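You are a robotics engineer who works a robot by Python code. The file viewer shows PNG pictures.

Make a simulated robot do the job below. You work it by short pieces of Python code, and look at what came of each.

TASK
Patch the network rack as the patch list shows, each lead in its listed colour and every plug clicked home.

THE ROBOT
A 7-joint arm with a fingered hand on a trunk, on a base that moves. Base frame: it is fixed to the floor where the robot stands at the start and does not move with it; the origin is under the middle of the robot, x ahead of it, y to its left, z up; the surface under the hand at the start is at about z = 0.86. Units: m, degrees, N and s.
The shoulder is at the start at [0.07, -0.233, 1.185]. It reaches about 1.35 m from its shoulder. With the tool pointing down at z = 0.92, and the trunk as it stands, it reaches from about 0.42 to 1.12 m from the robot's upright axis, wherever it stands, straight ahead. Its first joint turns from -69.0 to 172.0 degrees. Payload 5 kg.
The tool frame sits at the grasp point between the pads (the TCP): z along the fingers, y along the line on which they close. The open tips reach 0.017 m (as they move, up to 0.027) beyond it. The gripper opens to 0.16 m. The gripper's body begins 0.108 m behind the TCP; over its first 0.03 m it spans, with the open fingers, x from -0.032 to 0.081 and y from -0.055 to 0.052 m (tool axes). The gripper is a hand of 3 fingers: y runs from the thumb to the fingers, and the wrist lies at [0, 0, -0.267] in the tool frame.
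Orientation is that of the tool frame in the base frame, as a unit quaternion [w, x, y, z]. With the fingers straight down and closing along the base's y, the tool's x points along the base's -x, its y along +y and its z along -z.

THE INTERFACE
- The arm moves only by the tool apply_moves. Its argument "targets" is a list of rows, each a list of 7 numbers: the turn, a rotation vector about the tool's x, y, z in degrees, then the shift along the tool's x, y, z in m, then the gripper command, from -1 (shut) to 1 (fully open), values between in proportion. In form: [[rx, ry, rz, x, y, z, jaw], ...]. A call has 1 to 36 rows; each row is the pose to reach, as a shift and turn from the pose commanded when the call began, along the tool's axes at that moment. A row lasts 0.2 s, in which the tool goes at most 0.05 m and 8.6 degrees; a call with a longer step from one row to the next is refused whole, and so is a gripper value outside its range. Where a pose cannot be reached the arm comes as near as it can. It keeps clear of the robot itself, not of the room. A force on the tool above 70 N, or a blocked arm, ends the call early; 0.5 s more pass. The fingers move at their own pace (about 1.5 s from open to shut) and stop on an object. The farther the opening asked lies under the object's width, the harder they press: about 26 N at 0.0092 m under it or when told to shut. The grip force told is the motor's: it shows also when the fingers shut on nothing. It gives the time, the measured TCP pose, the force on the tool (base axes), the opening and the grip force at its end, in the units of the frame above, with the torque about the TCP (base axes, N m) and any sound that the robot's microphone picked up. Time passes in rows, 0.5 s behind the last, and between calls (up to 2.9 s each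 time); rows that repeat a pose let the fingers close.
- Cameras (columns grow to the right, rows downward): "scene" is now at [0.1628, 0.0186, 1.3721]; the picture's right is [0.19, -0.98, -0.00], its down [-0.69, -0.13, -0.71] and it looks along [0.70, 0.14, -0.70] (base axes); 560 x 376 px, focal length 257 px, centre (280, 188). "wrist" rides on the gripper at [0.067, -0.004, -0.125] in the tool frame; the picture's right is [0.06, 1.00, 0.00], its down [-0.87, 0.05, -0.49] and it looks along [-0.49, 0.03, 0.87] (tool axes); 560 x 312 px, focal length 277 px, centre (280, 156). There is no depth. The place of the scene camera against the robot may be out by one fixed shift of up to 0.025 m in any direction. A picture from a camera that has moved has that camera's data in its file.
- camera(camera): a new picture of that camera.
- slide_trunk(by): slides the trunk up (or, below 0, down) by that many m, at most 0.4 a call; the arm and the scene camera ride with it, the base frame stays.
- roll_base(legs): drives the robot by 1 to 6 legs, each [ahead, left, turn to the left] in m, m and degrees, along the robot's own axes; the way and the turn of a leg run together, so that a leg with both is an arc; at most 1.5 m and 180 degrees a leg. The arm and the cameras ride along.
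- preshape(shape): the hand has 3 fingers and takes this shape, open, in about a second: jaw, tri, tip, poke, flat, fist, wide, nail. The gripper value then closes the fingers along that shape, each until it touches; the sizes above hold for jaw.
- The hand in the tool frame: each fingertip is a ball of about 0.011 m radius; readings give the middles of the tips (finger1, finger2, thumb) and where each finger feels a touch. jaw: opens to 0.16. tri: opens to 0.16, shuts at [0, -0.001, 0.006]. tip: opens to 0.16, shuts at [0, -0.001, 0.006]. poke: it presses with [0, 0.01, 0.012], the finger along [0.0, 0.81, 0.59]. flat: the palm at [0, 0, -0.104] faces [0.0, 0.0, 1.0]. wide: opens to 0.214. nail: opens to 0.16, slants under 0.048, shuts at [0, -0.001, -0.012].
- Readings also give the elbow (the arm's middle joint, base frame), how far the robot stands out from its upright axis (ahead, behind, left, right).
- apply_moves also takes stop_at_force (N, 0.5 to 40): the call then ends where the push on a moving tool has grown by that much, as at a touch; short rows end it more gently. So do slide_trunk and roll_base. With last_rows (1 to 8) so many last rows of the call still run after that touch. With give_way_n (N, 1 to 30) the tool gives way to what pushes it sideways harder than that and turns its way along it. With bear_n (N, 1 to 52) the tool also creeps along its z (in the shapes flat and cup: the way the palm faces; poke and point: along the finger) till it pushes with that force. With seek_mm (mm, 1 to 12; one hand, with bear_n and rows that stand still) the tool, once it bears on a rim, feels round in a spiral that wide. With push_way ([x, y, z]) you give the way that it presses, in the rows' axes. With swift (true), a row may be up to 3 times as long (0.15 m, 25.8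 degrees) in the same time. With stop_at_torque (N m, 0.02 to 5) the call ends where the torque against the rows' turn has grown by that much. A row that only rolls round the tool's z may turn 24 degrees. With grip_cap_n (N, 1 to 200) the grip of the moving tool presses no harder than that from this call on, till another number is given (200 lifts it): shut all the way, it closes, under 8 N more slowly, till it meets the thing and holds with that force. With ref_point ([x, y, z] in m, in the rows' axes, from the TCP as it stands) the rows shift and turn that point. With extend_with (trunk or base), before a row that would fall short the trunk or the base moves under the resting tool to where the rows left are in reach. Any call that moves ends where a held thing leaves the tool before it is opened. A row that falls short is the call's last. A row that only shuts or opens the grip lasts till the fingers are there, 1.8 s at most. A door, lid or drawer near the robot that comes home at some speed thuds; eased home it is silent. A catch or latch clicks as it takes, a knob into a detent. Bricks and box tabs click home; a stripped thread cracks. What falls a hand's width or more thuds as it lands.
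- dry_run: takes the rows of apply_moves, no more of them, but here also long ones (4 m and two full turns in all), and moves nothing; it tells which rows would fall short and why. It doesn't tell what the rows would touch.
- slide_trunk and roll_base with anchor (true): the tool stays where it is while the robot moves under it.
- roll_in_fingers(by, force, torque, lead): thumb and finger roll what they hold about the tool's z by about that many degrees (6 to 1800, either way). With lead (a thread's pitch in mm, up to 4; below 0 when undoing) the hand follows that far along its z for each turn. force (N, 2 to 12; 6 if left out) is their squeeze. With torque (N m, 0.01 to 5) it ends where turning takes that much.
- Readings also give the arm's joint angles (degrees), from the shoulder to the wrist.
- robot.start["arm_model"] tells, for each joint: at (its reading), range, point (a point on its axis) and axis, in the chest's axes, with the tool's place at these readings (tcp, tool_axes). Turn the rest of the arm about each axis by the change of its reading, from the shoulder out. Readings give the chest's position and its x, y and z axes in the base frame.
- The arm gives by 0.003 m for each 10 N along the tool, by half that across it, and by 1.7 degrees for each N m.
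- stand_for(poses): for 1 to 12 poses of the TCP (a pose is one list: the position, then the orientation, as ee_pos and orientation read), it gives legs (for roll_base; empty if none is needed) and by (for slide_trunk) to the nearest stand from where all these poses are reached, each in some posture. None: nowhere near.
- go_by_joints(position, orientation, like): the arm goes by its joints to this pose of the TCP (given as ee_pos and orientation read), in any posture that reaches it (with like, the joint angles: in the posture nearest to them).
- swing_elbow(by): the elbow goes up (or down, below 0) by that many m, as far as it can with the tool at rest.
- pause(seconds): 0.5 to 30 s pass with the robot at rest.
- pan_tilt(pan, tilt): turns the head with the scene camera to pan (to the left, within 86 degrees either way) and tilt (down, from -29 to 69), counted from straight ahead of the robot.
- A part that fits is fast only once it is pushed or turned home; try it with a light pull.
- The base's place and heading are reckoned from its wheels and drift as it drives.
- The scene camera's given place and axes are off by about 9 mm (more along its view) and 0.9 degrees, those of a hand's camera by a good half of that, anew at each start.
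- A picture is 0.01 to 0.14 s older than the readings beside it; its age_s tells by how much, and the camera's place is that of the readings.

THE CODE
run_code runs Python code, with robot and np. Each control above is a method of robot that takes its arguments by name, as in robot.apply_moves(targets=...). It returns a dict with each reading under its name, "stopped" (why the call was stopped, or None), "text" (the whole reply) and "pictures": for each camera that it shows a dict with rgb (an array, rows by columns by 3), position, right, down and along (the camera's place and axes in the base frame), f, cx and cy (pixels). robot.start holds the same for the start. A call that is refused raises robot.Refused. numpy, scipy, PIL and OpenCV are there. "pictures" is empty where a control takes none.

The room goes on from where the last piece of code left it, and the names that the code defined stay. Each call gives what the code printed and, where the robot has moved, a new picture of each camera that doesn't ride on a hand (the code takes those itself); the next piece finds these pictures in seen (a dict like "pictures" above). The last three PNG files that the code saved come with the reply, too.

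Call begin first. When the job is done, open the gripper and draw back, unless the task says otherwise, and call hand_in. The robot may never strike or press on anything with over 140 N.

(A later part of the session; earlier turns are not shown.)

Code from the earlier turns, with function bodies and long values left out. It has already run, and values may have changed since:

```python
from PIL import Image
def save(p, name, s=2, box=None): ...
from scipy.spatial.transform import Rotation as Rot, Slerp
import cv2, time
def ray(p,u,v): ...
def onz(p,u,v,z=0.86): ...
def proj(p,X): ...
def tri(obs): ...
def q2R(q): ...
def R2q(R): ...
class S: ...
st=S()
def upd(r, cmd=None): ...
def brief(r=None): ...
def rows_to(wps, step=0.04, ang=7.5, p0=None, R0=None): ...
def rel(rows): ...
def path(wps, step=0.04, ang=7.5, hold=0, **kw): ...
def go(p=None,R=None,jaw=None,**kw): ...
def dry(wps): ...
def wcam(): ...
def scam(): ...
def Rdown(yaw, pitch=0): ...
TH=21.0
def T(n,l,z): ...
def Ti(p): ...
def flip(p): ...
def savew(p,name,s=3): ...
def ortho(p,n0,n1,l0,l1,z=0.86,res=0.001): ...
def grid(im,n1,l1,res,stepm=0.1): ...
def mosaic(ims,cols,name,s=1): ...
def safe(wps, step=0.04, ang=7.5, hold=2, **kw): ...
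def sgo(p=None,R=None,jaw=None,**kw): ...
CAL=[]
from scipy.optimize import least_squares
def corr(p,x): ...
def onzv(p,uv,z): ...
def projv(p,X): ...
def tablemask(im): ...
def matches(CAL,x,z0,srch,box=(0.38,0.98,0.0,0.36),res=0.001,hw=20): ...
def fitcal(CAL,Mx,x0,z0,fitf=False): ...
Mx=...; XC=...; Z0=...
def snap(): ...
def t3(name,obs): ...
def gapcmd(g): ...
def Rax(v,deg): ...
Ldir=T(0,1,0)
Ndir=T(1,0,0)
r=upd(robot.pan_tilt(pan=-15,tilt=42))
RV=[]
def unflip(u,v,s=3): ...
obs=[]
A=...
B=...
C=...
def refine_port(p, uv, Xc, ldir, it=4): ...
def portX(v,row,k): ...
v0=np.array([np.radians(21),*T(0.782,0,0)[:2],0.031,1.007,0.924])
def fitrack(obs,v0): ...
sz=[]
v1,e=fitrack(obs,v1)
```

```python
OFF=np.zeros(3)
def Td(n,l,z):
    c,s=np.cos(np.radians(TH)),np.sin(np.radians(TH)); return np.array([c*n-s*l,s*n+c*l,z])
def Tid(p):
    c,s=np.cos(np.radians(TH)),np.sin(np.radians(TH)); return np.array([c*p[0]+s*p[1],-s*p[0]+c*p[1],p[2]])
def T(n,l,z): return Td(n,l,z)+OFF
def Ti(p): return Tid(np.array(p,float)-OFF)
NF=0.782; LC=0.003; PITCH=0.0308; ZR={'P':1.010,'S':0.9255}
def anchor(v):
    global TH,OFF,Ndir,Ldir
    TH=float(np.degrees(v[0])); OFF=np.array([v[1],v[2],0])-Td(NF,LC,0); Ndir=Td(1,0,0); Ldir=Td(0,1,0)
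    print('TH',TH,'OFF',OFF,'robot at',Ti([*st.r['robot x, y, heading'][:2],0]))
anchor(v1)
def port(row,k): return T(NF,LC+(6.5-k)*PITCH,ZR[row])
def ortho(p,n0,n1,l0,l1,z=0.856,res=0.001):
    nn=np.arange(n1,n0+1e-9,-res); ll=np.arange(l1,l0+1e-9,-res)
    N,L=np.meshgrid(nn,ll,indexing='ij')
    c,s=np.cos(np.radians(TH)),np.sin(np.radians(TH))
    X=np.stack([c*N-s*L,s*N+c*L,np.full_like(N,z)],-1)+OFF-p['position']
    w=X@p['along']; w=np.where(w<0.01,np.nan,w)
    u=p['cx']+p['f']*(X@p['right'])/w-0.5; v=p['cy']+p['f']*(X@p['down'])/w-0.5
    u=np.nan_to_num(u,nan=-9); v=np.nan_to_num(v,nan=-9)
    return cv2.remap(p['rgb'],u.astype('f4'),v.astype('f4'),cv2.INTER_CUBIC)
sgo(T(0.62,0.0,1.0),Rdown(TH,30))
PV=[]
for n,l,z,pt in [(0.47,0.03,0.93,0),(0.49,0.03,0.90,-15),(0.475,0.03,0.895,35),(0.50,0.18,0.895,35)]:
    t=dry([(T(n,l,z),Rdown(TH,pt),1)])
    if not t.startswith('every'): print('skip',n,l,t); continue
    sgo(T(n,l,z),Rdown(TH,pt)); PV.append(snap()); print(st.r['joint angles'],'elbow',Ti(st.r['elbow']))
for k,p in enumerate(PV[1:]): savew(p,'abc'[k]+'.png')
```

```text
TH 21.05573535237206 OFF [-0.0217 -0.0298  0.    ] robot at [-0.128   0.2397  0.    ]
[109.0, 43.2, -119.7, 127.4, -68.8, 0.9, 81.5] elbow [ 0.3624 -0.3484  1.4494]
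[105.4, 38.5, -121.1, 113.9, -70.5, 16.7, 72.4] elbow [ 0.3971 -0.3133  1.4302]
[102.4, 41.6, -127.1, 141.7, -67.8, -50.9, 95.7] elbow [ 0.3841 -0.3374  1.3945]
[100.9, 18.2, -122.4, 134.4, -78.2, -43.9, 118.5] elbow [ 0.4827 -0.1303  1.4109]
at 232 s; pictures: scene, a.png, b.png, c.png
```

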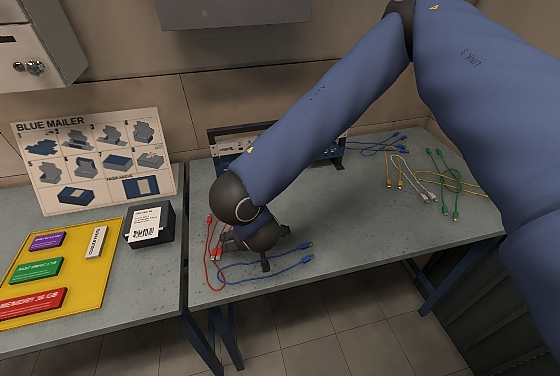

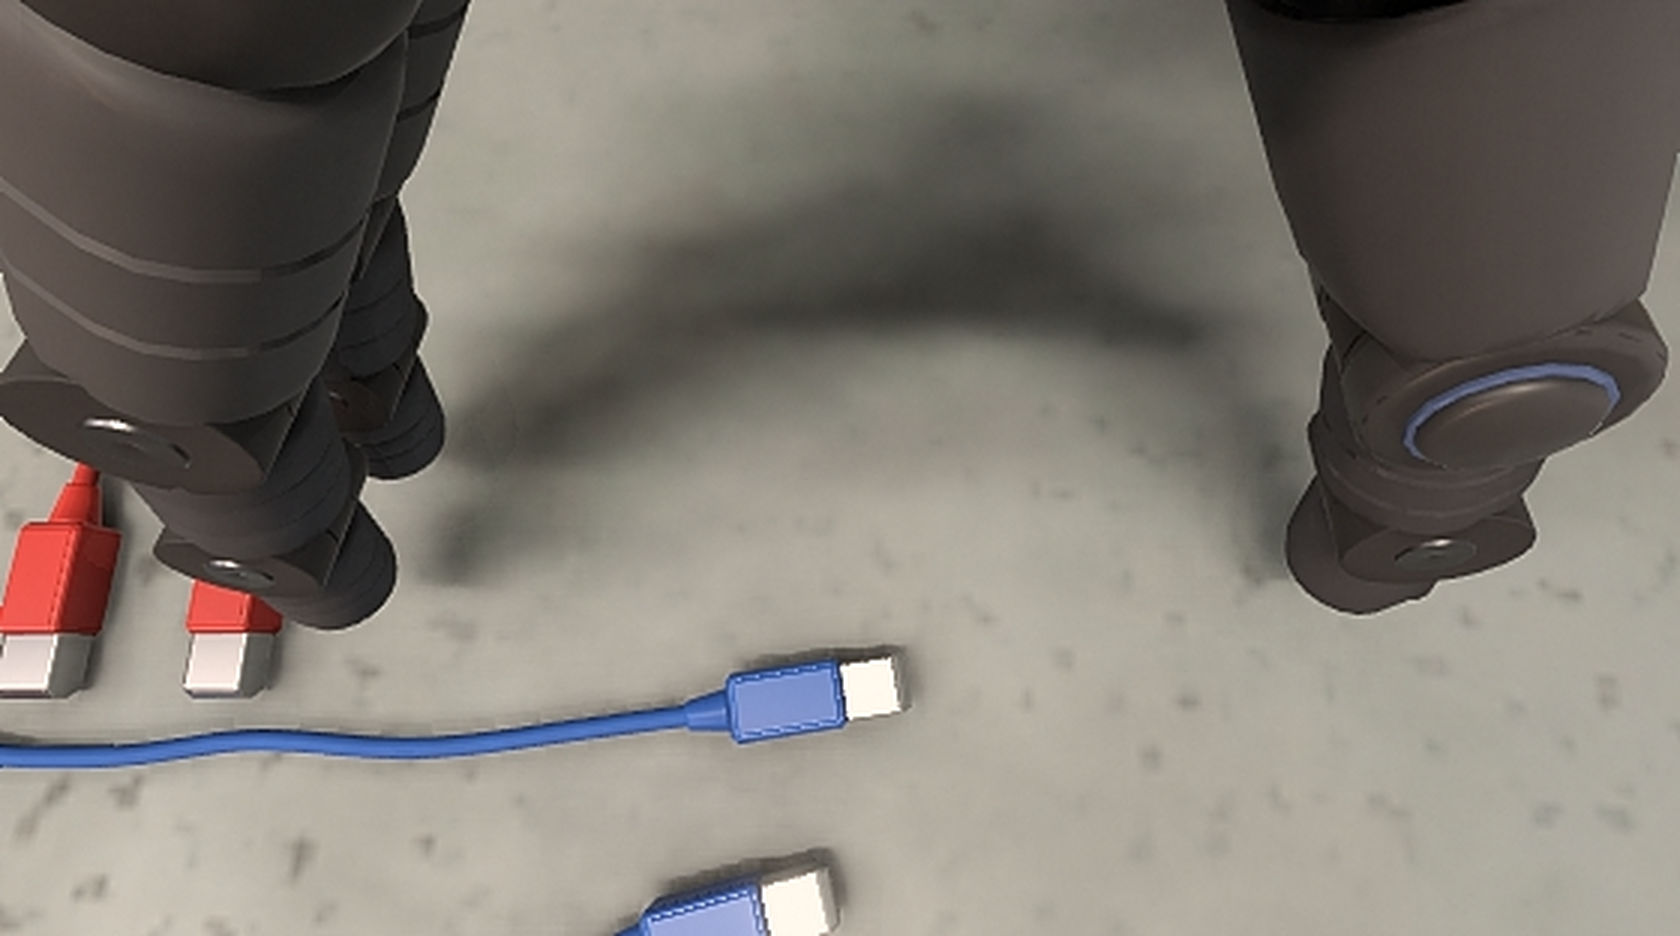

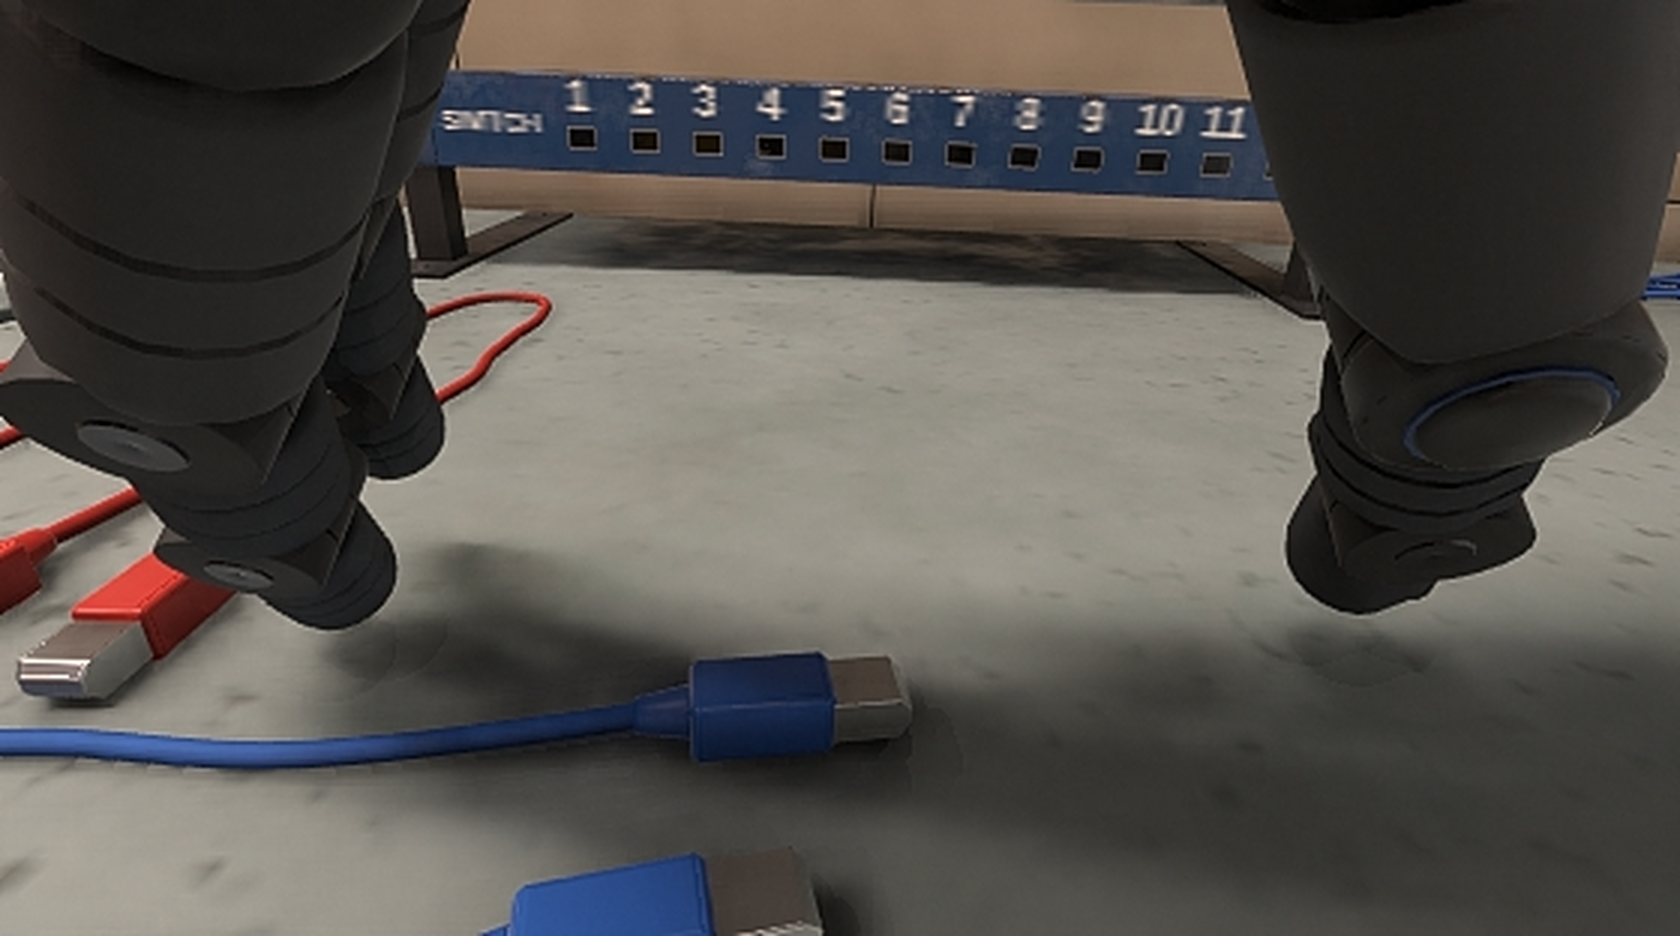

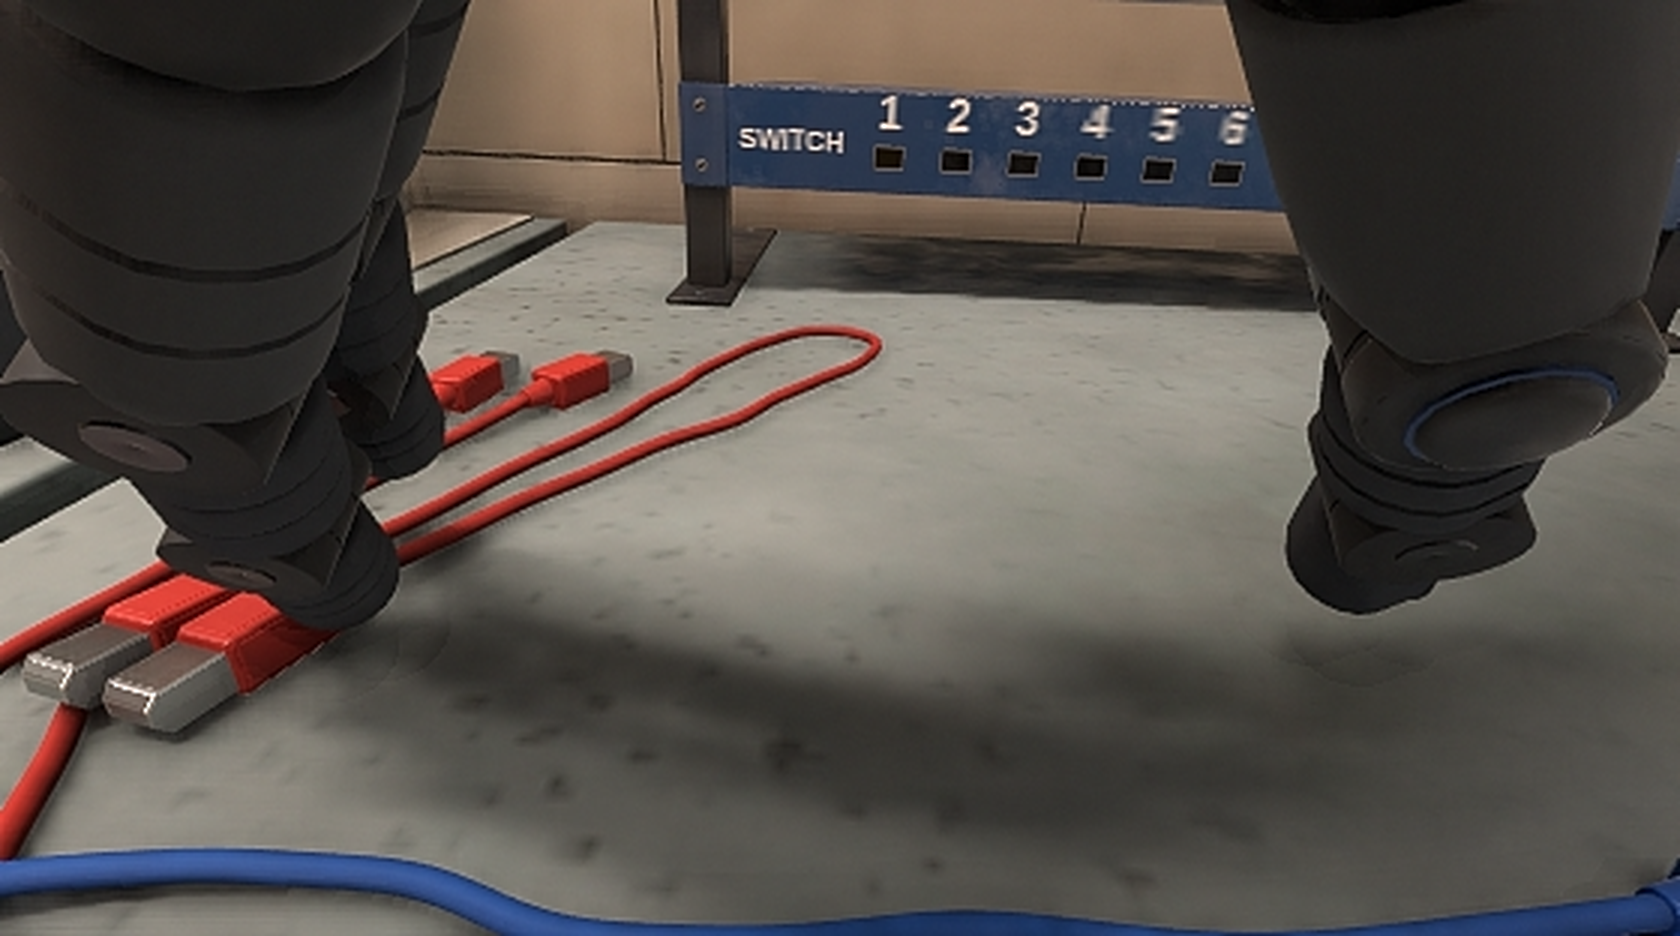

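```python
sgo(T(0.50,0.18,0.97),Rdown(TH,20),step=0.02)
def t4(name,obs):
    X,e=tri([(p,*unflip(u,v)) for p,u,v in obs]); print(name,Ti(X),[list(map(float,a)) for a in e]); return X
a,b=PV[1],PV[2]
c1=t4('boot top near-rear',[(a,735,741),(b,693,698)])
c2=t4('boot top near-front',[(a,844,724),(b,833,689)])
c3=t4('boot top far-front',[(a,836,660),(b,822,653)])
c4=t4('boot top far-rear',[(a,727,677),(b,693,662)])
t4('relief end',[(a,686,717),(b,636,716)])
t4('tip near',[(a,901,711),(b,899,696)])
for z in (0.866,0.868,0.870):
    P=[onz(a,*unflip(u,v),z) for u,v in [(735,742),(845,725),(837,659),(726,677),(686,717),(908,683),(846,718),(840,664)]]
    print(z,'L',np.linalg.norm(P[0]-P[1]),'W',np.linalg.norm(P[1]-P[2]),'relief',np.linalg.norm(P[4]-(P[0]+P[3])/2),'tip',np.linalg.norm(P[5]-(P[1]+P[2])/2),'tipw',np.linalg.norm(P[6]-P[7]))
# height from near face
X0=onz(b,*unflip(695,760),Z0); o,d=ray(b,*unflip(693,698)); oo,dd=Ti(o),Tid(d); print(Ti(X0),oo+dd*(Ti(X0)[0]-oo[0])/dd[0])
print('cable d', np.linalg.norm(onz(a,*unflip(400,735),0.859)-onz(a,*unflip(400,759),0.859)))
```

```text
boot top near-rear [0.447  0.0505 0.8728] [[-0.4, 0.0], [0.5, 0.0]]
boot top near-front [0.4511 0.0294 0.8725] [[-0.7, -0.0], [0.9, 0.0]]
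boot top far-front [0.4632 0.0317 0.8699] [[-0.5, -0.0], [0.6, 0.0]]
boot top far-rear [0.4589 0.0532 0.87  ] [[-0.7, 0.1], [0.9, 0.1]]
relief end [0.4506 0.0614 0.8651] [[-1.2, 0.1], [1.5, 0.1]]
tip near [0.454  0.0184 0.8693] [[-0.3, -0.0], [0.3, 0.0]]
0.866 L 0.022410945942021507 W 0.013112534835002847 relief 0.009117962209002243 tip 0.013818383822128369 tipw 0.010720039891322322
0.868 L 0.022155725049144433 W 0.012963206339136186 relief 0.009014124804627552 tip 0.013661016959242444 tipw 0.010597957665975015
0.87 L 0.021900504156267403 W 0.012813877843269508 relief 0.008910287400252886 tip 0.013503650096356538 tipw 0.010475875440627693
[0.4513 0.0516 0.8556] [0.4513 0.0513 0.8689]
cable d 0.004832781875239238
at 234 s; pictures: scene
```

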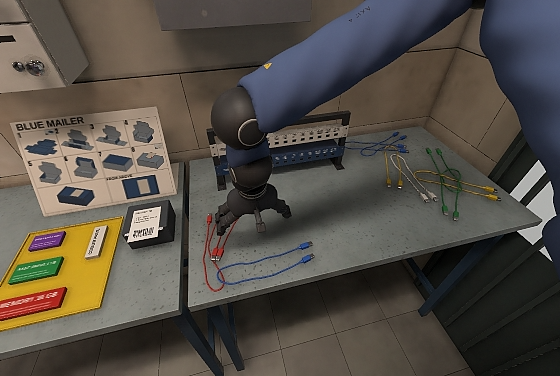

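```python
w=snap()
def toolcam(w):
    Ri=w['R'].inv(); q=dict(w); q['position']=Ri.apply(w['position']-w['tcp'])
    for k in ('right','down','along'): q[k]=Ri.apply(w[k])
    return q
TCs=[toolcam(p) for p in RV+PV]
TC=dict(TCs[0])
for k in ('position','right','down','along'): TC[k]=np.mean([q[k] for q in TCs],0); print(k,TC[k],np.std([q[k] for q in TCs],0))
def onx(u,v,x):
    o,d=ray(TC,u,v); return o+d*(x-o[0])/d[0]
for name,(u,v),xs in [('f1 k1',(546,162),(0.025,0.028)),('f1 k2',(660,216),(0.027,0.030)),('th k1',(310,196),(0.011,0.014)),('th k2',(165,243),(0.013,0.017)),('f2 k1',(523,243),(-0.005,-0.002))]:
    print(name,[onx(u/1.5,v/1.5,x) for x in xs])
print([proj(TC,X)*1.5 for X in np.array([[0.0152, 0.0193, 0.0064], [-0.0158, 0.0188, 0.006], [0.0003, -0.0208, 0.0048]])])
# side-on look at the hand with the head camera
print(st.r['trunk travel left (down, up)'], Ti(scam()['position']))
for n,l,z in [(0.30,0.2,1.3),(0.35,0.15,1.3),(0.40,0.15,1.25)]:
    print(dry([(T(n,l,z),Rdown(TH,0),1)]))
```

```text
position [ 0.0662 -0.0011 -0.1265] [0.001  0.0008 0.001 ]
right [0.0505 0.9987 0.0012] [0.0011 0.0001 0.001 ]
down [-0.8689  0.0445 -0.493 ] [0.0006 0.001  0.0011]
along [-0.4925  0.0239  0.87  ] [0.0011 0.0011 0.0006]
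f1 k1 [array([ 0.025 ,  0.0392, -0.0059]), array([ 0.028 ,  0.0362, -0.0146])]
f1 k2 [array([ 0.027 ,  0.0541, -0.0443]), array([ 0.03  ,  0.0498, -0.0506])]
th k1 [array([ 0.011 , -0.0328, -0.008 ]), array([ 0.014 , -0.0311, -0.0145])]
th k2 [array([ 0.013 , -0.0588, -0.0422]), array([ 0.017 , -0.0545, -0.0486])]
f2 k1 [array([-0.005 ,  0.0378, -0.0037]), array([-0.002 ,  0.0362, -0.0089])]
[array([472.8526, 174.3288]), array([462.3083, 252.1604]), array([355.1133, 210.3148])]
[-0.717, 0.223] [0.0386 0.2077 1.5183]
every row is in reach
fingertips at the last pose, as now bent (base frame): [[0.14, 0.342, 1.293], [0.168, 0.354, 1.293], [0.219, 0.178, 1.294]]
every row is in reach
fingertips at the last pose, as now bent (base frame): [[0.205, 0.314, 1.293], [0.232, 0.325, 1.293], [0.284, 0.149, 1.294]]
every row is in reach
fingertips at the last pose, as now bent (base frame): [[0.251, 0.331, 1.243], [0.279, 0.343, 1.243], [0.331, 0.167, 1.244]]
at 234 s; pictures: scene
```

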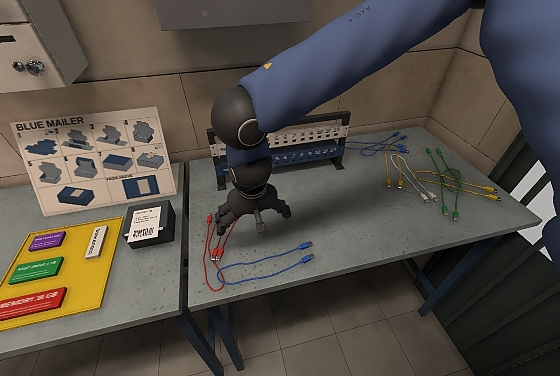

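```python
wp=[(T(0.42,0.18,1.15),Rdown(TH,0),1),(T(0.27,0.2,1.33),Rdown(TH,-25),1)]
print(dry(wp)); safe(wp); brief()
r=upd(robot.pan_tilt(pan=0,tilt=35))
ims=[]; HP={}
for shape,g in [('jaw',0.03),('jaw',0.006),('jaw',0),('nail',0.006)]:
    if shape!=st.r['shape']: r=upd(robot.preshape(shape=shape))
    r=go(jaw=gapcmd(g),hold=3); print(shape,g,r['finger_gap'],r['fingertips'])
    p=scam(); HP[(shape,g)]=(p,st.pm,st.Rm); u,v=proj(p,st.pm).astype(int)
    im=np.array(Image.fromarray(p['rgb']).crop((u-100,v-130,u+100,v+30))).astype('f4')
    ims.append((255*(im/255)**0.55).astype('u1'))
mosaic(ims,2,'a.png',4)
r=upd(robot.preshape(shape='jaw')); st.jaw=1
```

```text
every row is in reach
fingertips at the last pose, as now bent (base frame): [[0.111, 0.331, 1.329], [0.136, 0.342, 1.317], [0.189, 0.166, 1.324]]
t 237.6 p [0.1588, 0.2546, 1.3258] F [0.0, -0.4, -0.5] M [0.02, -0.01, 0.01] gap 0.1589 gf 0.0 J [134.3, 30.4, -95.4, 127.3, -71.1, 65.1, 106.2] stop None ['mean force: [-0.35, 0.18, 0.1]', "joints allow a turn about the tool's z of: [60.0, -280.0]", 'stops so far: 1']
jaw 0.03 0.0283 [[0.0144, 0.0243, 0.0072], [-0.015, 0.0256, 0.0066], [0.0006, -0.0265, 0.005]]
jaw 0.006 0.0057 [[0.0146, 0.0127, 0.0064], [-0.0146, 0.0142, 0.006], [-0.0005, -0.0142, 0.0048]]
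jaw 0 0.0 [[0.0146, 0.0055, 0.0035], [-0.0147, 0.0048, 0.0044], [-0.0001, -0.0039, 0.0018]]
nail 0.006 0.0066 [[0.015, 0.0135, -0.0119], [-0.0144, 0.0121, -0.0124], [0.0004, -0.0155, -0.013]]
at 251 s; pictures: scene, a.png
```

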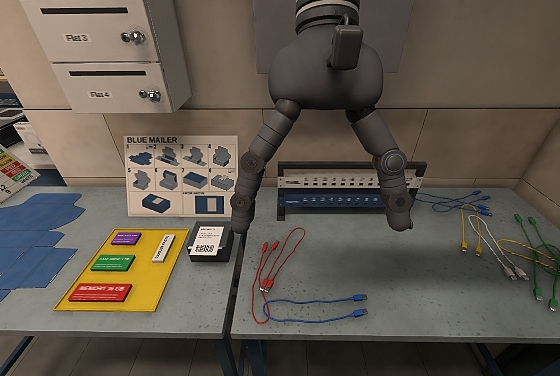

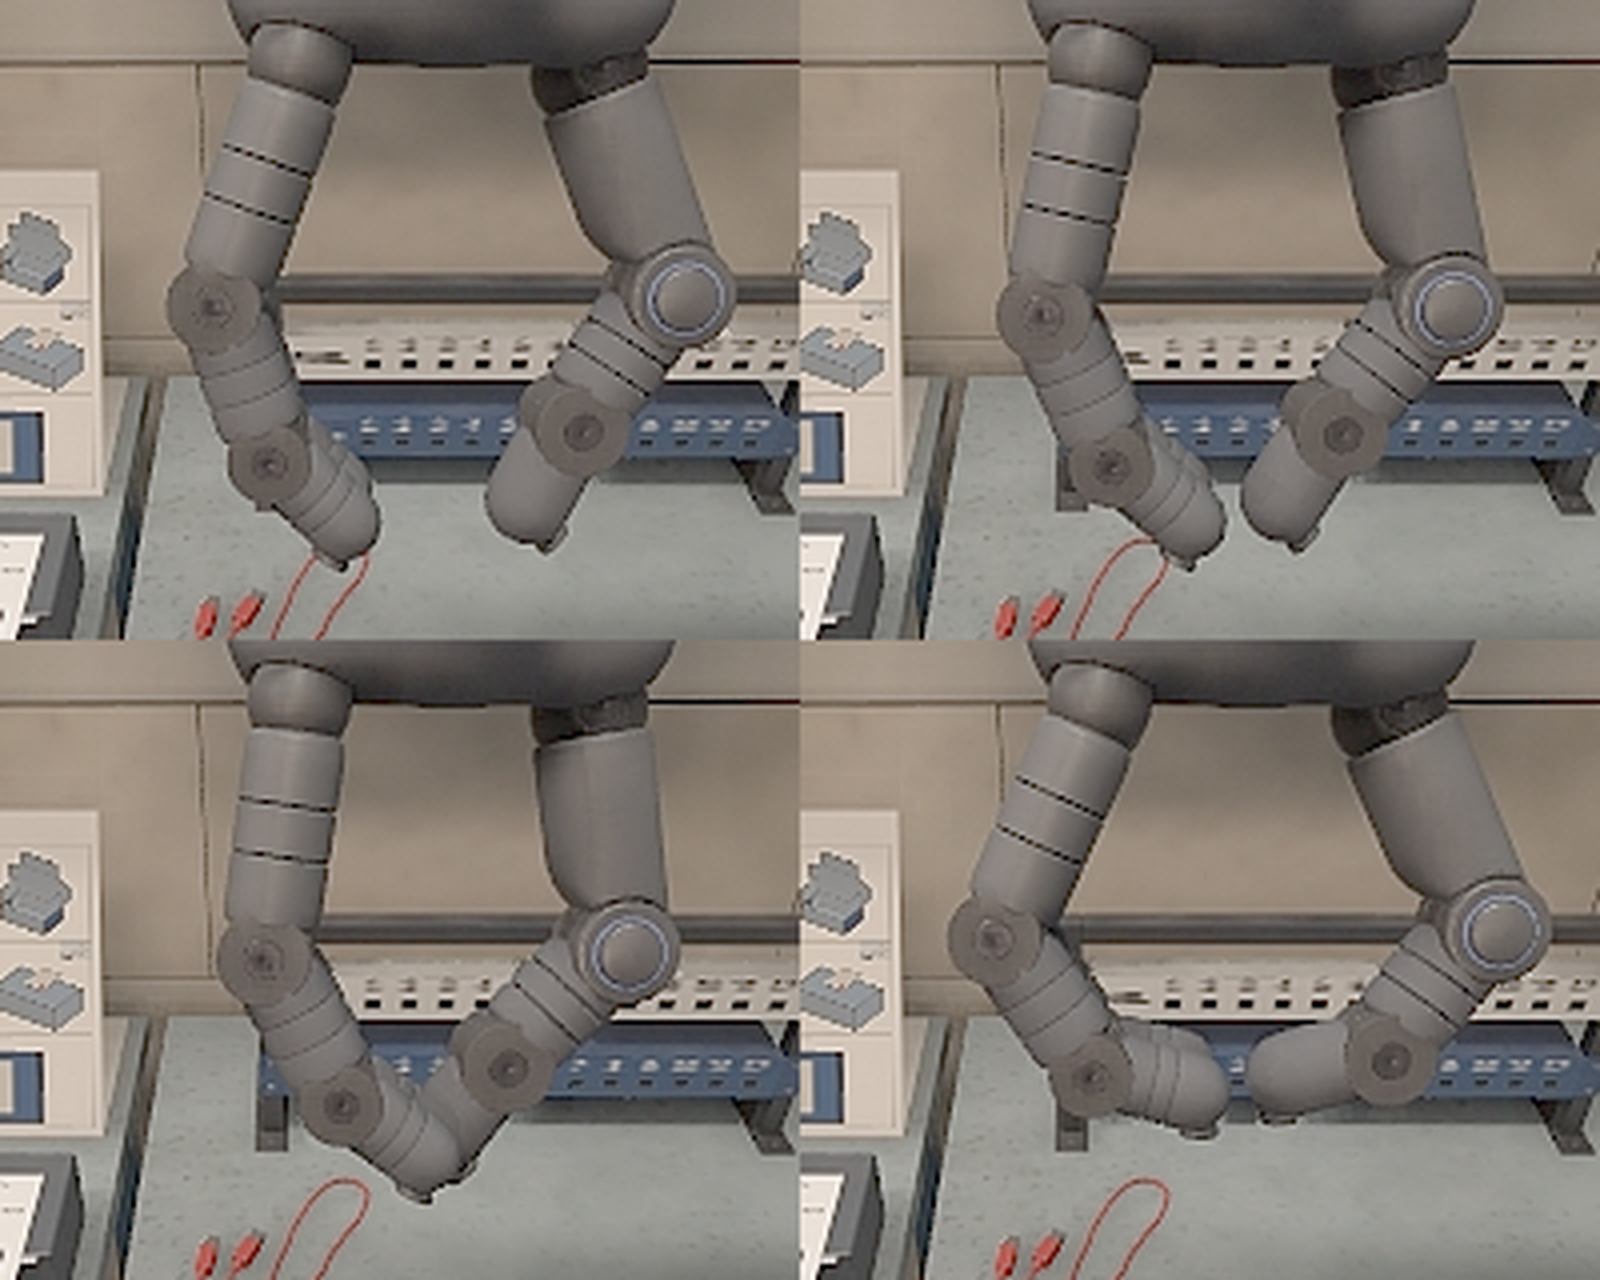

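```python
from scipy.optimize import minimize
BL,BW,BH=0.022,0.014,0.0135; TL,TW,THt=0.0135,0.0115,0.008; RL=0.009
def boxpts(x0,x1,w0,h0,w1=None,h1=None):
    w1=w1 or w0; h1=h1 or h0
    return np.array([[x0,sy*w0/2,sz*h0/2] for sy in(-1,1) for sz in(-1,1)]+[[x1,sy*w1/2,sz*h1/2] for sy in(-1,1) for sz in(-1,1)])
def cone(x0,x1,r0,r1):
    t=np.linspace(0,2*np.pi,10,endpoint=False)
    return np.vstack([np.c_[np.full(10,x),r*np.cos(t),r*np.sin(t)] for x,r in((x0,r0),(x1,r1))])
# plug frame: origin at the boot's front face, x to the tip, y left, z up
M_BOOT=boxpts(-BL,0,BW,BH); M_TIP=boxpts(0,TL,TW,THt); M_REL=cone(-BL,-BL-RL,0.004,0.003); M_CAB=cone(-BL-RL,-BL-RL-0.008,0.0024,0.0024)
def colmask(rgb,col):
    f=rgb.astype('f4')+4; R_,G_,B_=f[...,0],f[...,1],f[...,2]
    if col=='blue': s=(B_-R_)/(B_+R_); return np.clip((s-0.02)/0.14,0,1)
    if col=='red': s=(R_-G_)/(R_+G_); return np.clip((s-0.12)/0.16,0,1)
    if col=='green': s=(G_-R_)/(G_+R_); return np.clip((s-0.04)/0.14,0,1)
    if col=='yellow': s=(R_+G_-2*B_)/(R_+G_+2*B_); return np.clip((s-0.16)/0.2,0,1)
    if col=='white':
        s=(R_-G_)/(R_+G_); return np.clip((s-0.005)/0.025,0,1)*np.clip((R_-70)/30,0,1)
def sil(p,F,Rp,parts,box,ss=4):
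    u0,v0,u1,v1=box; im=np.zeros(((v1-v0)*ss,(u1-u0)*ss),'u1')
    for M,val in parts:
        uv=(projv(p,F+Rp.apply(M))-[u0,v0])*ss-0.5
        h=cv2.convexHull(np.round(np.clip(uv,-1e4,1e4)*16).astype('i4')); cv2.fillConvexPoly(im,h,val,cv2.LINE_8,4)
    return cv2.resize(im.astype('f4')/255,(u1-u0,v1-v0),interpolation=cv2.INTER_AREA)
def Rplug(h,pitch=0,roll=0): return Rot.from_euler('ZYX',[TH+h,-pitch,roll],degrees=True)
def plugbox(p,F,Rp,m=14):
    uv=projv(p,F+Rp.apply(np.vstack([M_BOOT,M_TIP,M_REL]))); lo=np.floor(uv.min(0)-m).astype(int); hi=np.ceil(uv.max(0)+m).astype(int)
    return (max(lo[0],0),max(lo[1],0),min(hi[0],560),min(hi[1],p['rgb'].shape[0]))
def drawplug(p,F,Rp,m=30,s=5,flipit=True,extra=(),gamma=0.75):
    box=plugbox(p,F,Rp,m); u0,v0,u1,v1=box
    im=(255*(p['rgb'][v0:v1,u0:u1]/255.)**gamma).astype('u1')
    im=cv2.resize(im,None,fx=s,fy=s,interpolation=cv2.INTER_CUBIC)
    for M,c in((M_BOOT,(255,0,255)),(M_TIP,(0,255,255))):
        uv=(projv(p,F+Rp.apply(M))-[u0,v0])*s
        for i in range(8):
            for j in range(i):
                if i^j in(1,2,4): cv2.line(im,tuple(map(int,uv[i])),tuple(map(int,uv[j])),c,1,cv2.LINE_AA)
    for X in extra: cv2.drawMarker(im,tuple(map(int,(proj(p,X)-[u0,v0])*s)),(0,255,0),cv2.MARKER_CROSS,12,1)
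    return np.ascontiguousarray(im[::-1,::-1]) if flipit else im
ZP=Z0+BH/2
def fit_table(p,col,n,l,h,srch=0.012,hs=20):
    m=colmask(p['rgb'],col); box=plugbox(p,T(n,l,ZP),Rplug(h),int(14+srch*1500)); u0,v0,u1,v1=box; mm=m[v0:v1,u0:u1]
    parts=[(M_TIP,0),(M_CAB,255),(M_REL,255),(M_BOOT,255)]
    def cost(v,ss=4):
        s=sil(p,T(v[0]/1000,v[1]/1000,ZP),Rplug(v[2]),parts,box,ss)
        return -((2*mm-1)*s).sum()/ (s.sum()+1e-6)
    c=[(cost((n*1000+a,l*1000+b,h+g),1),(n*1000+a,l*1000+b,h+g)) for a in np.arange(-srch*1000,srch*1000+.1,3) for b in np.arange(-srch*1000,srch*1000+.1,3) for g in np.arange(-hs,hs+1,10)]
    x0=np.array(min(c)[1])
    s=minimize(cost,x0,method='Nelder-Mead',options=dict(initial_simplex=x0+np.vstack([np.zeros(3),np.diag([1.5,1.5,5])]),xatol=0.03,fatol=1e-4))
    return s.x[0]/1000,s.x[1]/1000,s.x[2],-s.fun
def side(ims,name,h=None):
    h=h or max(i.shape[0] for i in ims)
    Image.fromarray(np.hstack([cv2.resize(i,(int(i.shape[1]*h/i.shape[0]),h),interpolation=cv2.INTER_AREA) for i in ims])).save(name)
ims=[]
for p in PV[:3]:
    f=fit_table(p,'blue',0.457,0.03,-78); print(f); ims.append(drawplug(p,T(f[0],f[1],ZP),Rplug(f[2]),m=12))
f=fit_table(PV[0],'blue',0.415,0.045,-70); print(f)
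side(ims,'a.png',300)
THETA=50; ALPHA=28; MP=np.array([0.0075,-0.0008,0.0055])
def Rgrip(h,theta=None,alpha=None): return Rdown(TH+h,THETA if theta is None else theta)*Rot.from_euler('z',ALPHA if alpha is None else alpha,degrees=True)
for h in (0,-40,-60,-75):
    R=Rgrip(h); print(h,dry([(T(0.45,0.1,1.1),Rgrip(0,20),1),(T(0.42,0.06,0.90),R,1)]))
```

```text
(np.float64(0.45757574006230356), np.float64(0.029628524167585865), np.float64(-78.65284911311409), np.float64(0.8600462079048157))
(np.float64(0.4570362205034421), np.float64(0.030785461708351405), np.float64(-78.61395621594087), np.float64(0.9561945199966431))
(np.float64(0.4614334903016639), np.float64(0.03068687222447348), np.float64(-75.41026618525362), np.float64(0.7951676845550537))
(np.float64(0.407487138865503), np.float64(0.05840226257901773), np.float64(-62.025918874941794), np.float64(0.9059805870056152))
0 would fall short: row 5, 6, 7 (row 5: joint 4 at its end (1 is at the shoulder); short by 0.055 m and 8.0 degrees; the last pose is in reach with the trunk moved by 0.1 m; with extend_with the robot looks for a place from which the rows are in reach)
fingertips at the last pose, as now bent (base frame): [[0.341, 0.265, 0.921], [0.362, 0.257, 0.941], [0.357, 0.095, 0.867]]
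-40 would fall short: row 5, 6, 7 (row 5: joint 3, 4 at its end (1 is at the shoulder); short by 0.046 m and 11.0 degrees; another posture of the arm reaches the last pose; with extend_with the robot looks for a place from which the rows are in reach)
fingertips at the last pose, as now bent (base frame): [[0.4, 0.249, 0.921], [0.411, 0.23, 0.941], [0.303, 0.109, 0.867]]
-60 would fall short: row 5, 6, 7, 8 (row 5: joint 3, 4 at its end (1 is at the shoulder); short by 0.007 m and 3.0 degrees; another posture of the arm reaches the last pose; with extend_with the robot looks for a place from which the rows are in reach)
fingertips at the last pose, as now bent (base frame): [[0.422, 0.228, 0.921], [0.425, 0.205, 0.941], [0.283, 0.129, 0.867]]
-75 would fall short: row 6, 7, 8 (row 6: joint 3, 4, 7 at its end (1 is at the shoulder); short by 0.032 m and 13.0 degrees; another posture of the arm reaches the last pose; with extend_with the robot looks for a place from which the rows are in reach)
fingertips at the last pose, as now bent (base frame): [[0.433, 0.207, 0.921], [0.43, 0.185, 0.941], [0.273, 0.148, 0.867]]
at 251 s; pictures: scene, a.png
```

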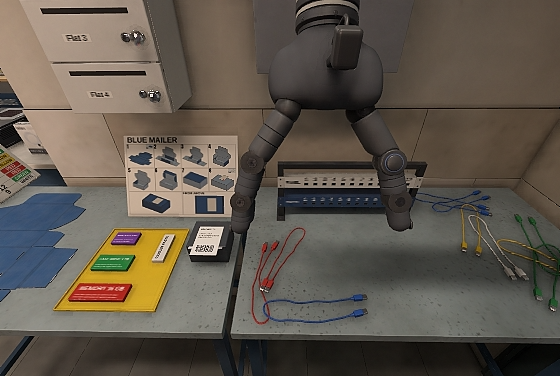

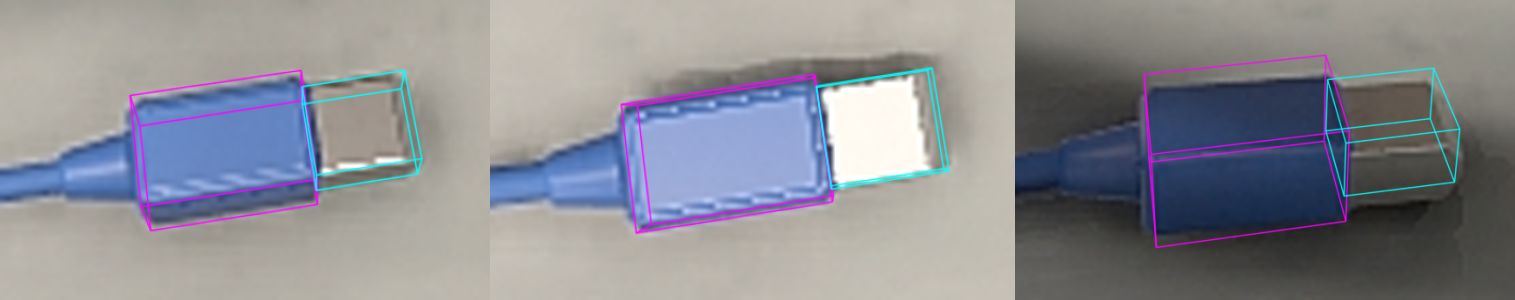

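```python
def joint_cost(v):
    n,l,h,zc,bl,bw,bh=v; tot=0
    parts=[(boxpts(0,TL,TW,0.009),0),(cone(-bl/1e3-RL,-bl/1e3-RL-0.008,0.0024,0.0024),255),(cone(-bl/1e3,-bl/1e3-RL,0.004,0.003),255),(boxpts(-bl/1e3,0,bw/1e3,bh/1e3),255)]
    for p,box,mm in JB:
        s=sil(p,T(n/1e3,l/1e3,zc/1e3),Rplug(h),parts,box); tot+=((s-mm)**2).sum()
    return tot
JB=[]
for p in PV[:3]:
    box=plugbox(p,T(0.457,0.03,ZP),Rplug(-78),8); JB.append((p,box,colmask(p['rgb'],'blue')[box[1]:box[3],box[0]:box[2]]))
x0=np.array([457,30.3,-78.6,863,22,14,13]); s=minimize(joint_cost,x0,method='Nelder-Mead',options=dict(initial_simplex=x0+np.vstack([np.zeros(7),np.eye(7)]),maxfev=1500)); print(s.x)
def settle(p,R,tol=0.0005,it=3):
    p=np.array(p,float)
    for k in range(it):
        e=np.linalg.norm(st.pm-p); a=np.degrees((st.Rm.inv()*R).magnitude())
        if e<tol and a<0.35: break
        st.p,st.R=st.pm.copy(),st.Rm
        go(p,R,hold=2)
    st.p,st.R=p,R
    return st.pm-p
wp=[(T(0.42,0.15,1.15),Rdown(TH),gapcmd(0.06)),(T(0.415,0.07,0.94),Rdown(TH-62),gapcmd(0.06))]
print(dry(wp)); safe(wp); brief()
w=snap(); f=fit_table(w,'blue',0.407,0.058,-62); print(f)
side([w['rgb'][::-1,::-1],drawplug(w,T(f[0],f[1],ZP),Rplug(f[2]),m=12)],'a.png',400)
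```

```text
[457.0871  30.0038 -78.5567 864.7709  22.9961  13.6547   9.6838]
every row is in reach
fingertips at the last pose, as now bent (base frame): [[0.388, 0.261, 0.937], [0.41, 0.24, 0.937], [0.282, 0.117, 0.937]]
t 255.4 p [0.34, 0.1834, 0.9438] F [0.9, -0.1, 0.1] M [0.0, 0.02, 0.01] gap 0.0596 gf 0.1 J [113.2, 38.4, -123.0, 134.9, -64.7, -0.1, 154.2] stop None ['mean force: [-0.15, -0.05, -0.41]', "joints allow a turn about the tool's z of: [20.0, -320.0]", 'stops so far: 1']
(np.float64(0.41579295281300827), np.float64(0.042416958926557835), np.float64(-74.97690376659821), np.float64(0.9446199536323547))
at 255 s; pictures: scene, a.png
```

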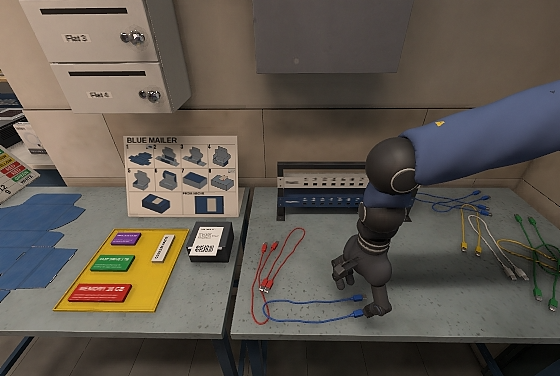

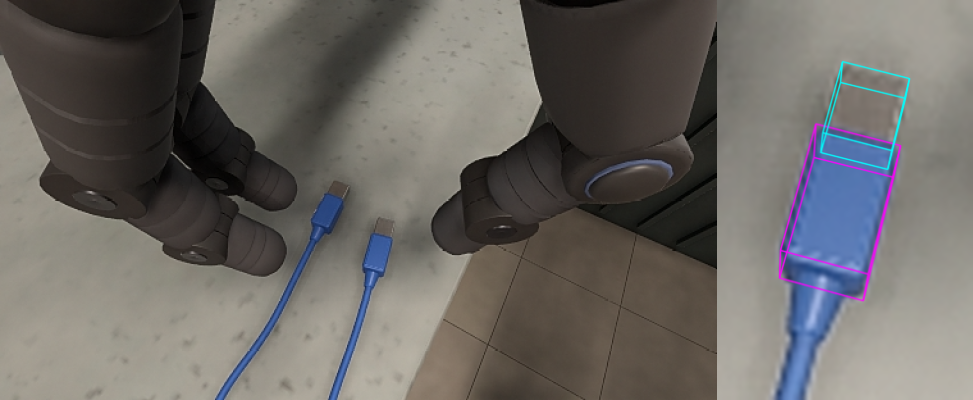

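```python
sgo(T(0.55,0.0,0.93),Rdown(TH),jaw=gapcmd(0.03))
sgo(T(0.55,0.0,0.888)); settle(T(0.55,0,0.888),Rdown(TH))
for k in range(20):
    r=go(st.p-[0,0,0.001],hold=3)
    print(round(st.p[2],4),r['ee_pos'][2],r['mean force'],r.get('touch'))
    if r['mean force'][2]>8: break
print(r['fingertips'])
w=snap(); savew(w,'a.png',2)
go(st.p+[0,0,0.03])
```

```text
0.887 0.8866 [-0.14, -0.26, -0.07] None
0.886 0.8852 [0.24, 0.0, -0.04] None
0.885 0.8851 [-0.33, -0.3, -0.17] None
0.884 0.8839 [-0.6, 0.17, 0.1] None
0.883 0.8831 [0.1, 0.3, 0.04] None
0.882 0.881 [-0.23, -0.29, 0.11] None
0.881 0.88 [-0.03, -0.39, 0.25] None
0.88 0.8795 [-0.02, -0.07, 0.01] None
0.879 0.8783 [-0.16, -0.31, 2.29] [None, [-0.0156, 0.0242, 0.018], [-0.0005, -0.0299, 0.0187]]
0.878 0.8792 [0.18, 0.11, 1.45] [None, [-0.0154, 0.0242, 0.0174], [-0.0005, -0.0318, 0.0188]]
0.877 0.8791 [-0.51, -0.4, 6.54] [None, [-0.0154, 0.0244, 0.0178], [0.0002, -0.0309, 0.0189]]
0.876 0.8791 [-0.79, -1.34, 11.71] [[0.0166, 0.024, 0.0186], [-0.0147, 0.0235, 0.018], [0.0012, -0.0311, 0.0189]]
[[0.0149, 0.0247, 0.0063], [-0.0155, 0.0248, 0.006], [-0.0001, -0.0268, 0.0043]]
at 273 s; pictures: scene, a.png
```

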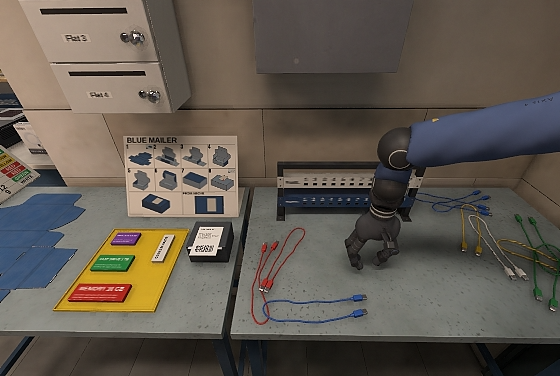

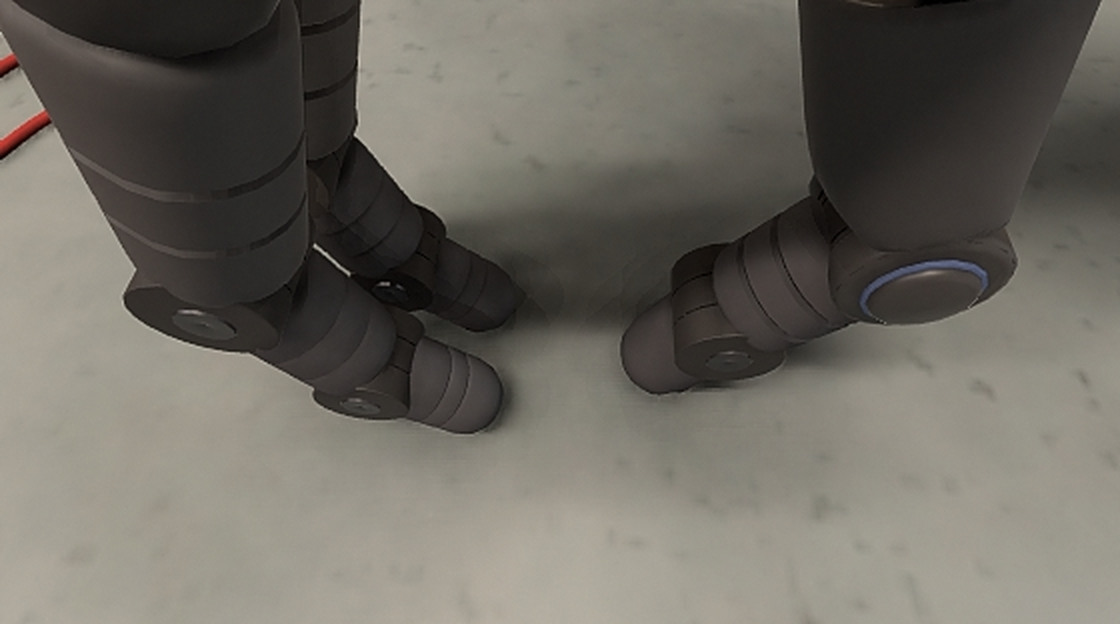

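```python
def uncorr(q,x):
    M2=np.stack([q['right'],q['down'],q['along']],1); M=M2@Rot.from_rotvec(x[3:6]).as_matrix().T
    p=dict(q); p['position']=q['position']-M@x[:3]; p['right'],p['down'],p['along']=M.T; return p
rawRV=[uncorr(p,XC) for p in RV]; rawPV=[uncorr(p,XC) for p in PV]
oi=[[i for i,p in enumerate(RV) if p is o[0]][0] for o in obs]
# ports in the far, low views too
ob2=[]
for i,ks in ((2,range(1,11)),(3,range(1,6))):
    for k in ks:
        X=port('S',k); uv,_=refine_port(PV[i],proj(PV[i],X),X,Ldir); ob2.append((i,k,uv))
print(np.mean([proj(PV[i],port('S',k))-uv for i,k,uv in ob2 if i==2],0),np.mean([proj(PV[i],port('S',k))-uv for i,k,uv in ob2 if i==3],0))
sub=Mx[::6]
def resall(v,zfix):
    x=v[:6]; vr=v[6:12]; Q=[corr(p,x) for p in CAL]; A=np.zeros((len(sub),3)); B=A.copy()
    for k,q in enumerate(Q):
        m=sub[:,0]==k; A[m]=onzv(q,sub[m,2:4],zfix); m=sub[:,1]==k; B[m]=onzv(q,sub[m,4:6],zfix)
    QR=[corr(p,x) for p in rawRV]; QP=[corr(p,x) for p in rawPV]
    e=[proj(QR[i],portX(vr,o[1],o[2]))-o[3] for i,o in zip(oi,obs)]+[proj(QP[i],portX(vr,'S',k))-uv for i,k,uv in ob2]
    return np.r_[((A-B)[:,:2]*1000).ravel()*0.5,np.concatenate(e)]
for zf in (0.856,0.860):
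    s=least_squares(resall,np.r_[XC,v1],args=(zf,),x_scale=0.01,loss='soft_l1'); print(zf,s.cost,s.x[:3]*1000,np.degrees(s.x[3:6]),s.x[6:])
    q=toolcam(corr(rawPV[0],s.x[:6])); print(q['position'])
XC2=s.x[:6]; v2=s.x[6:]
ft=np.array(st.r['fingertips']); ims=[]
for x in (XC,XC2):
    q=toolcam(corr(uncorr(w,XC),x)); im=cv2.resize((255*(w['rgb']/255.)**0.6).astype('u1'),None,fx=5,fy=5,interpolation=cv2.INTER_CUBIC)
    for X in ft:
        uv=proj(q,X)*5; rad=0.011*q['f']/np.linalg.norm(X-q['position'])*5; cv2.circle(im,tuple(map(int,uv)),int(rad),(255,0,0),1)
    ims.append(im[400:950,1000:1800][::-1,::-1])
side(ims,'a.png')
```

```text
[ 1.3575 -0.2171] [1.6763 0.8249]
0.856 121.39325703419186 [ 2.048   1.3644 -2.8725] [-0.143  -0.1999  0.2451] [0.3736 0.7064 0.2538 0.0308 1.0103 0.9259]
[ 0.0667 -0.0032 -0.1268]
0.86 145.9938539474271 [ 2.0065  2.9544 -5.0917] [-0.1254 -0.1996  0.2636] [0.373  0.7047 0.2531 0.0308 1.0124 0.928 ]
[ 0.0664 -0.0032 -0.1295]
at 273 s; pictures: a.png
```

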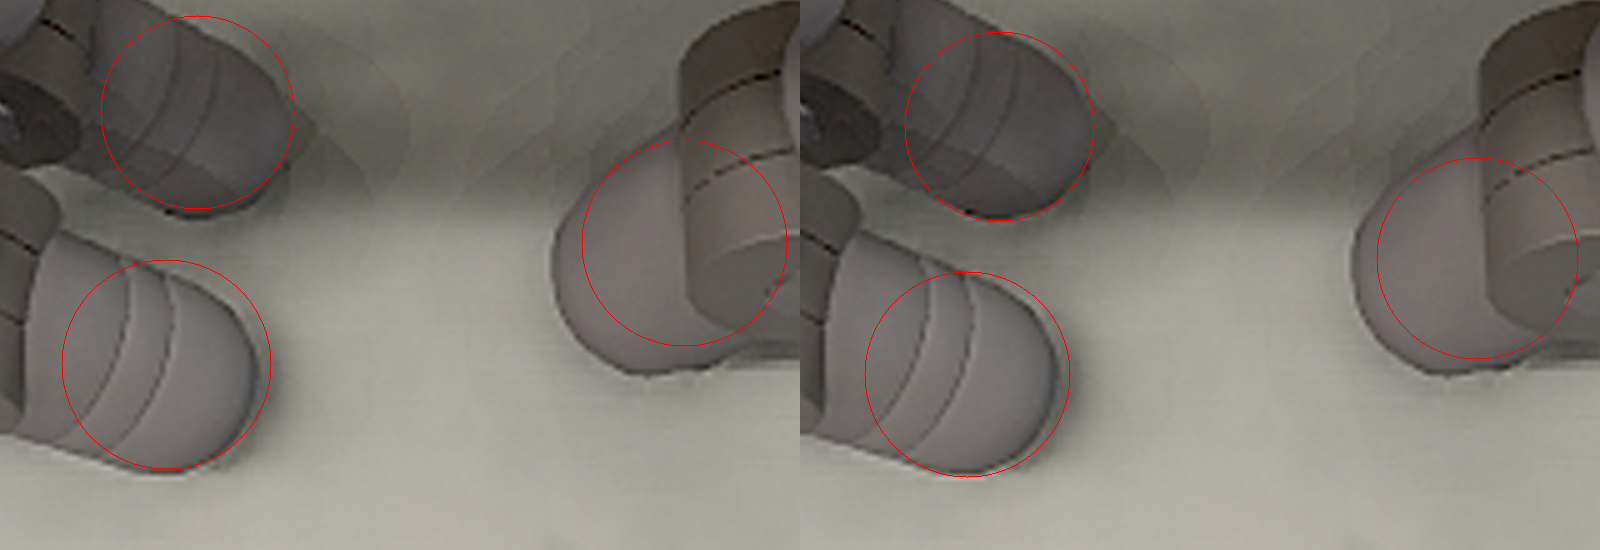

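```python
XCold=XC; XC=XC2; Z0=0.860
PV=[corr(p,XC) for p in rawPV]; RV=[corr(p,XC) for p in rawRV]
anchor(v2); ZR={'P':float(v2[4]),'S':float(v2[5])}
JB=[]
for p in PV[:3]:
    box=plugbox(p,T(0.457,0.03,0.866),Rplug(-78),8); JB.append((p,box,colmask(p['rgb'],'blue')[box[1]:box[3],box[0]:box[2]]))
x0=np.array([457,30.3,-78.6,866,22,14,12]); s=minimize(joint_cost,x0,method='Nelder-Mead',options=dict(initial_simplex=x0+np.vstack([np.zeros(7),np.eye(7)]),maxfev=1500)); print(s.x,s.fun)
ims=[]
for p,(a,b,c,d) in ((PV[2],(630,620,930,790)),(PV[3],(0,570,340,750))):
    im=(255*(flip(p)/255.)**0.6).astype('u1'); ims.append(cv2.resize(im[b//3:d//3,a//3:c//3],None,fx=8,fy=8,interpolation=cv2.INTER_CUBIC))
side(ims,'a.png')
b=PV[2]
X0=onz(b,*unflip(695,760),Z0); o,d=ray(b,*unflip(693,698)); oo,dd=Ti(o),Tid(d); print(Ti(X0),oo+dd*(Ti(X0)[0]-oo[0])/dd[0])
```

```text
TH 21.374019448480738 OFF [-0.0224 -0.0347  0.    ] robot at [-0.1241  0.2448  0.    ]
[460.1674  31.0516 -79.6299 865.0548  23.1179  13.7295   9.8883] 171.56704711914062
[0.4503 0.0524 0.86  ] [0.4503 0.0522 0.873 ]
at 273 s; pictures: a.png
```

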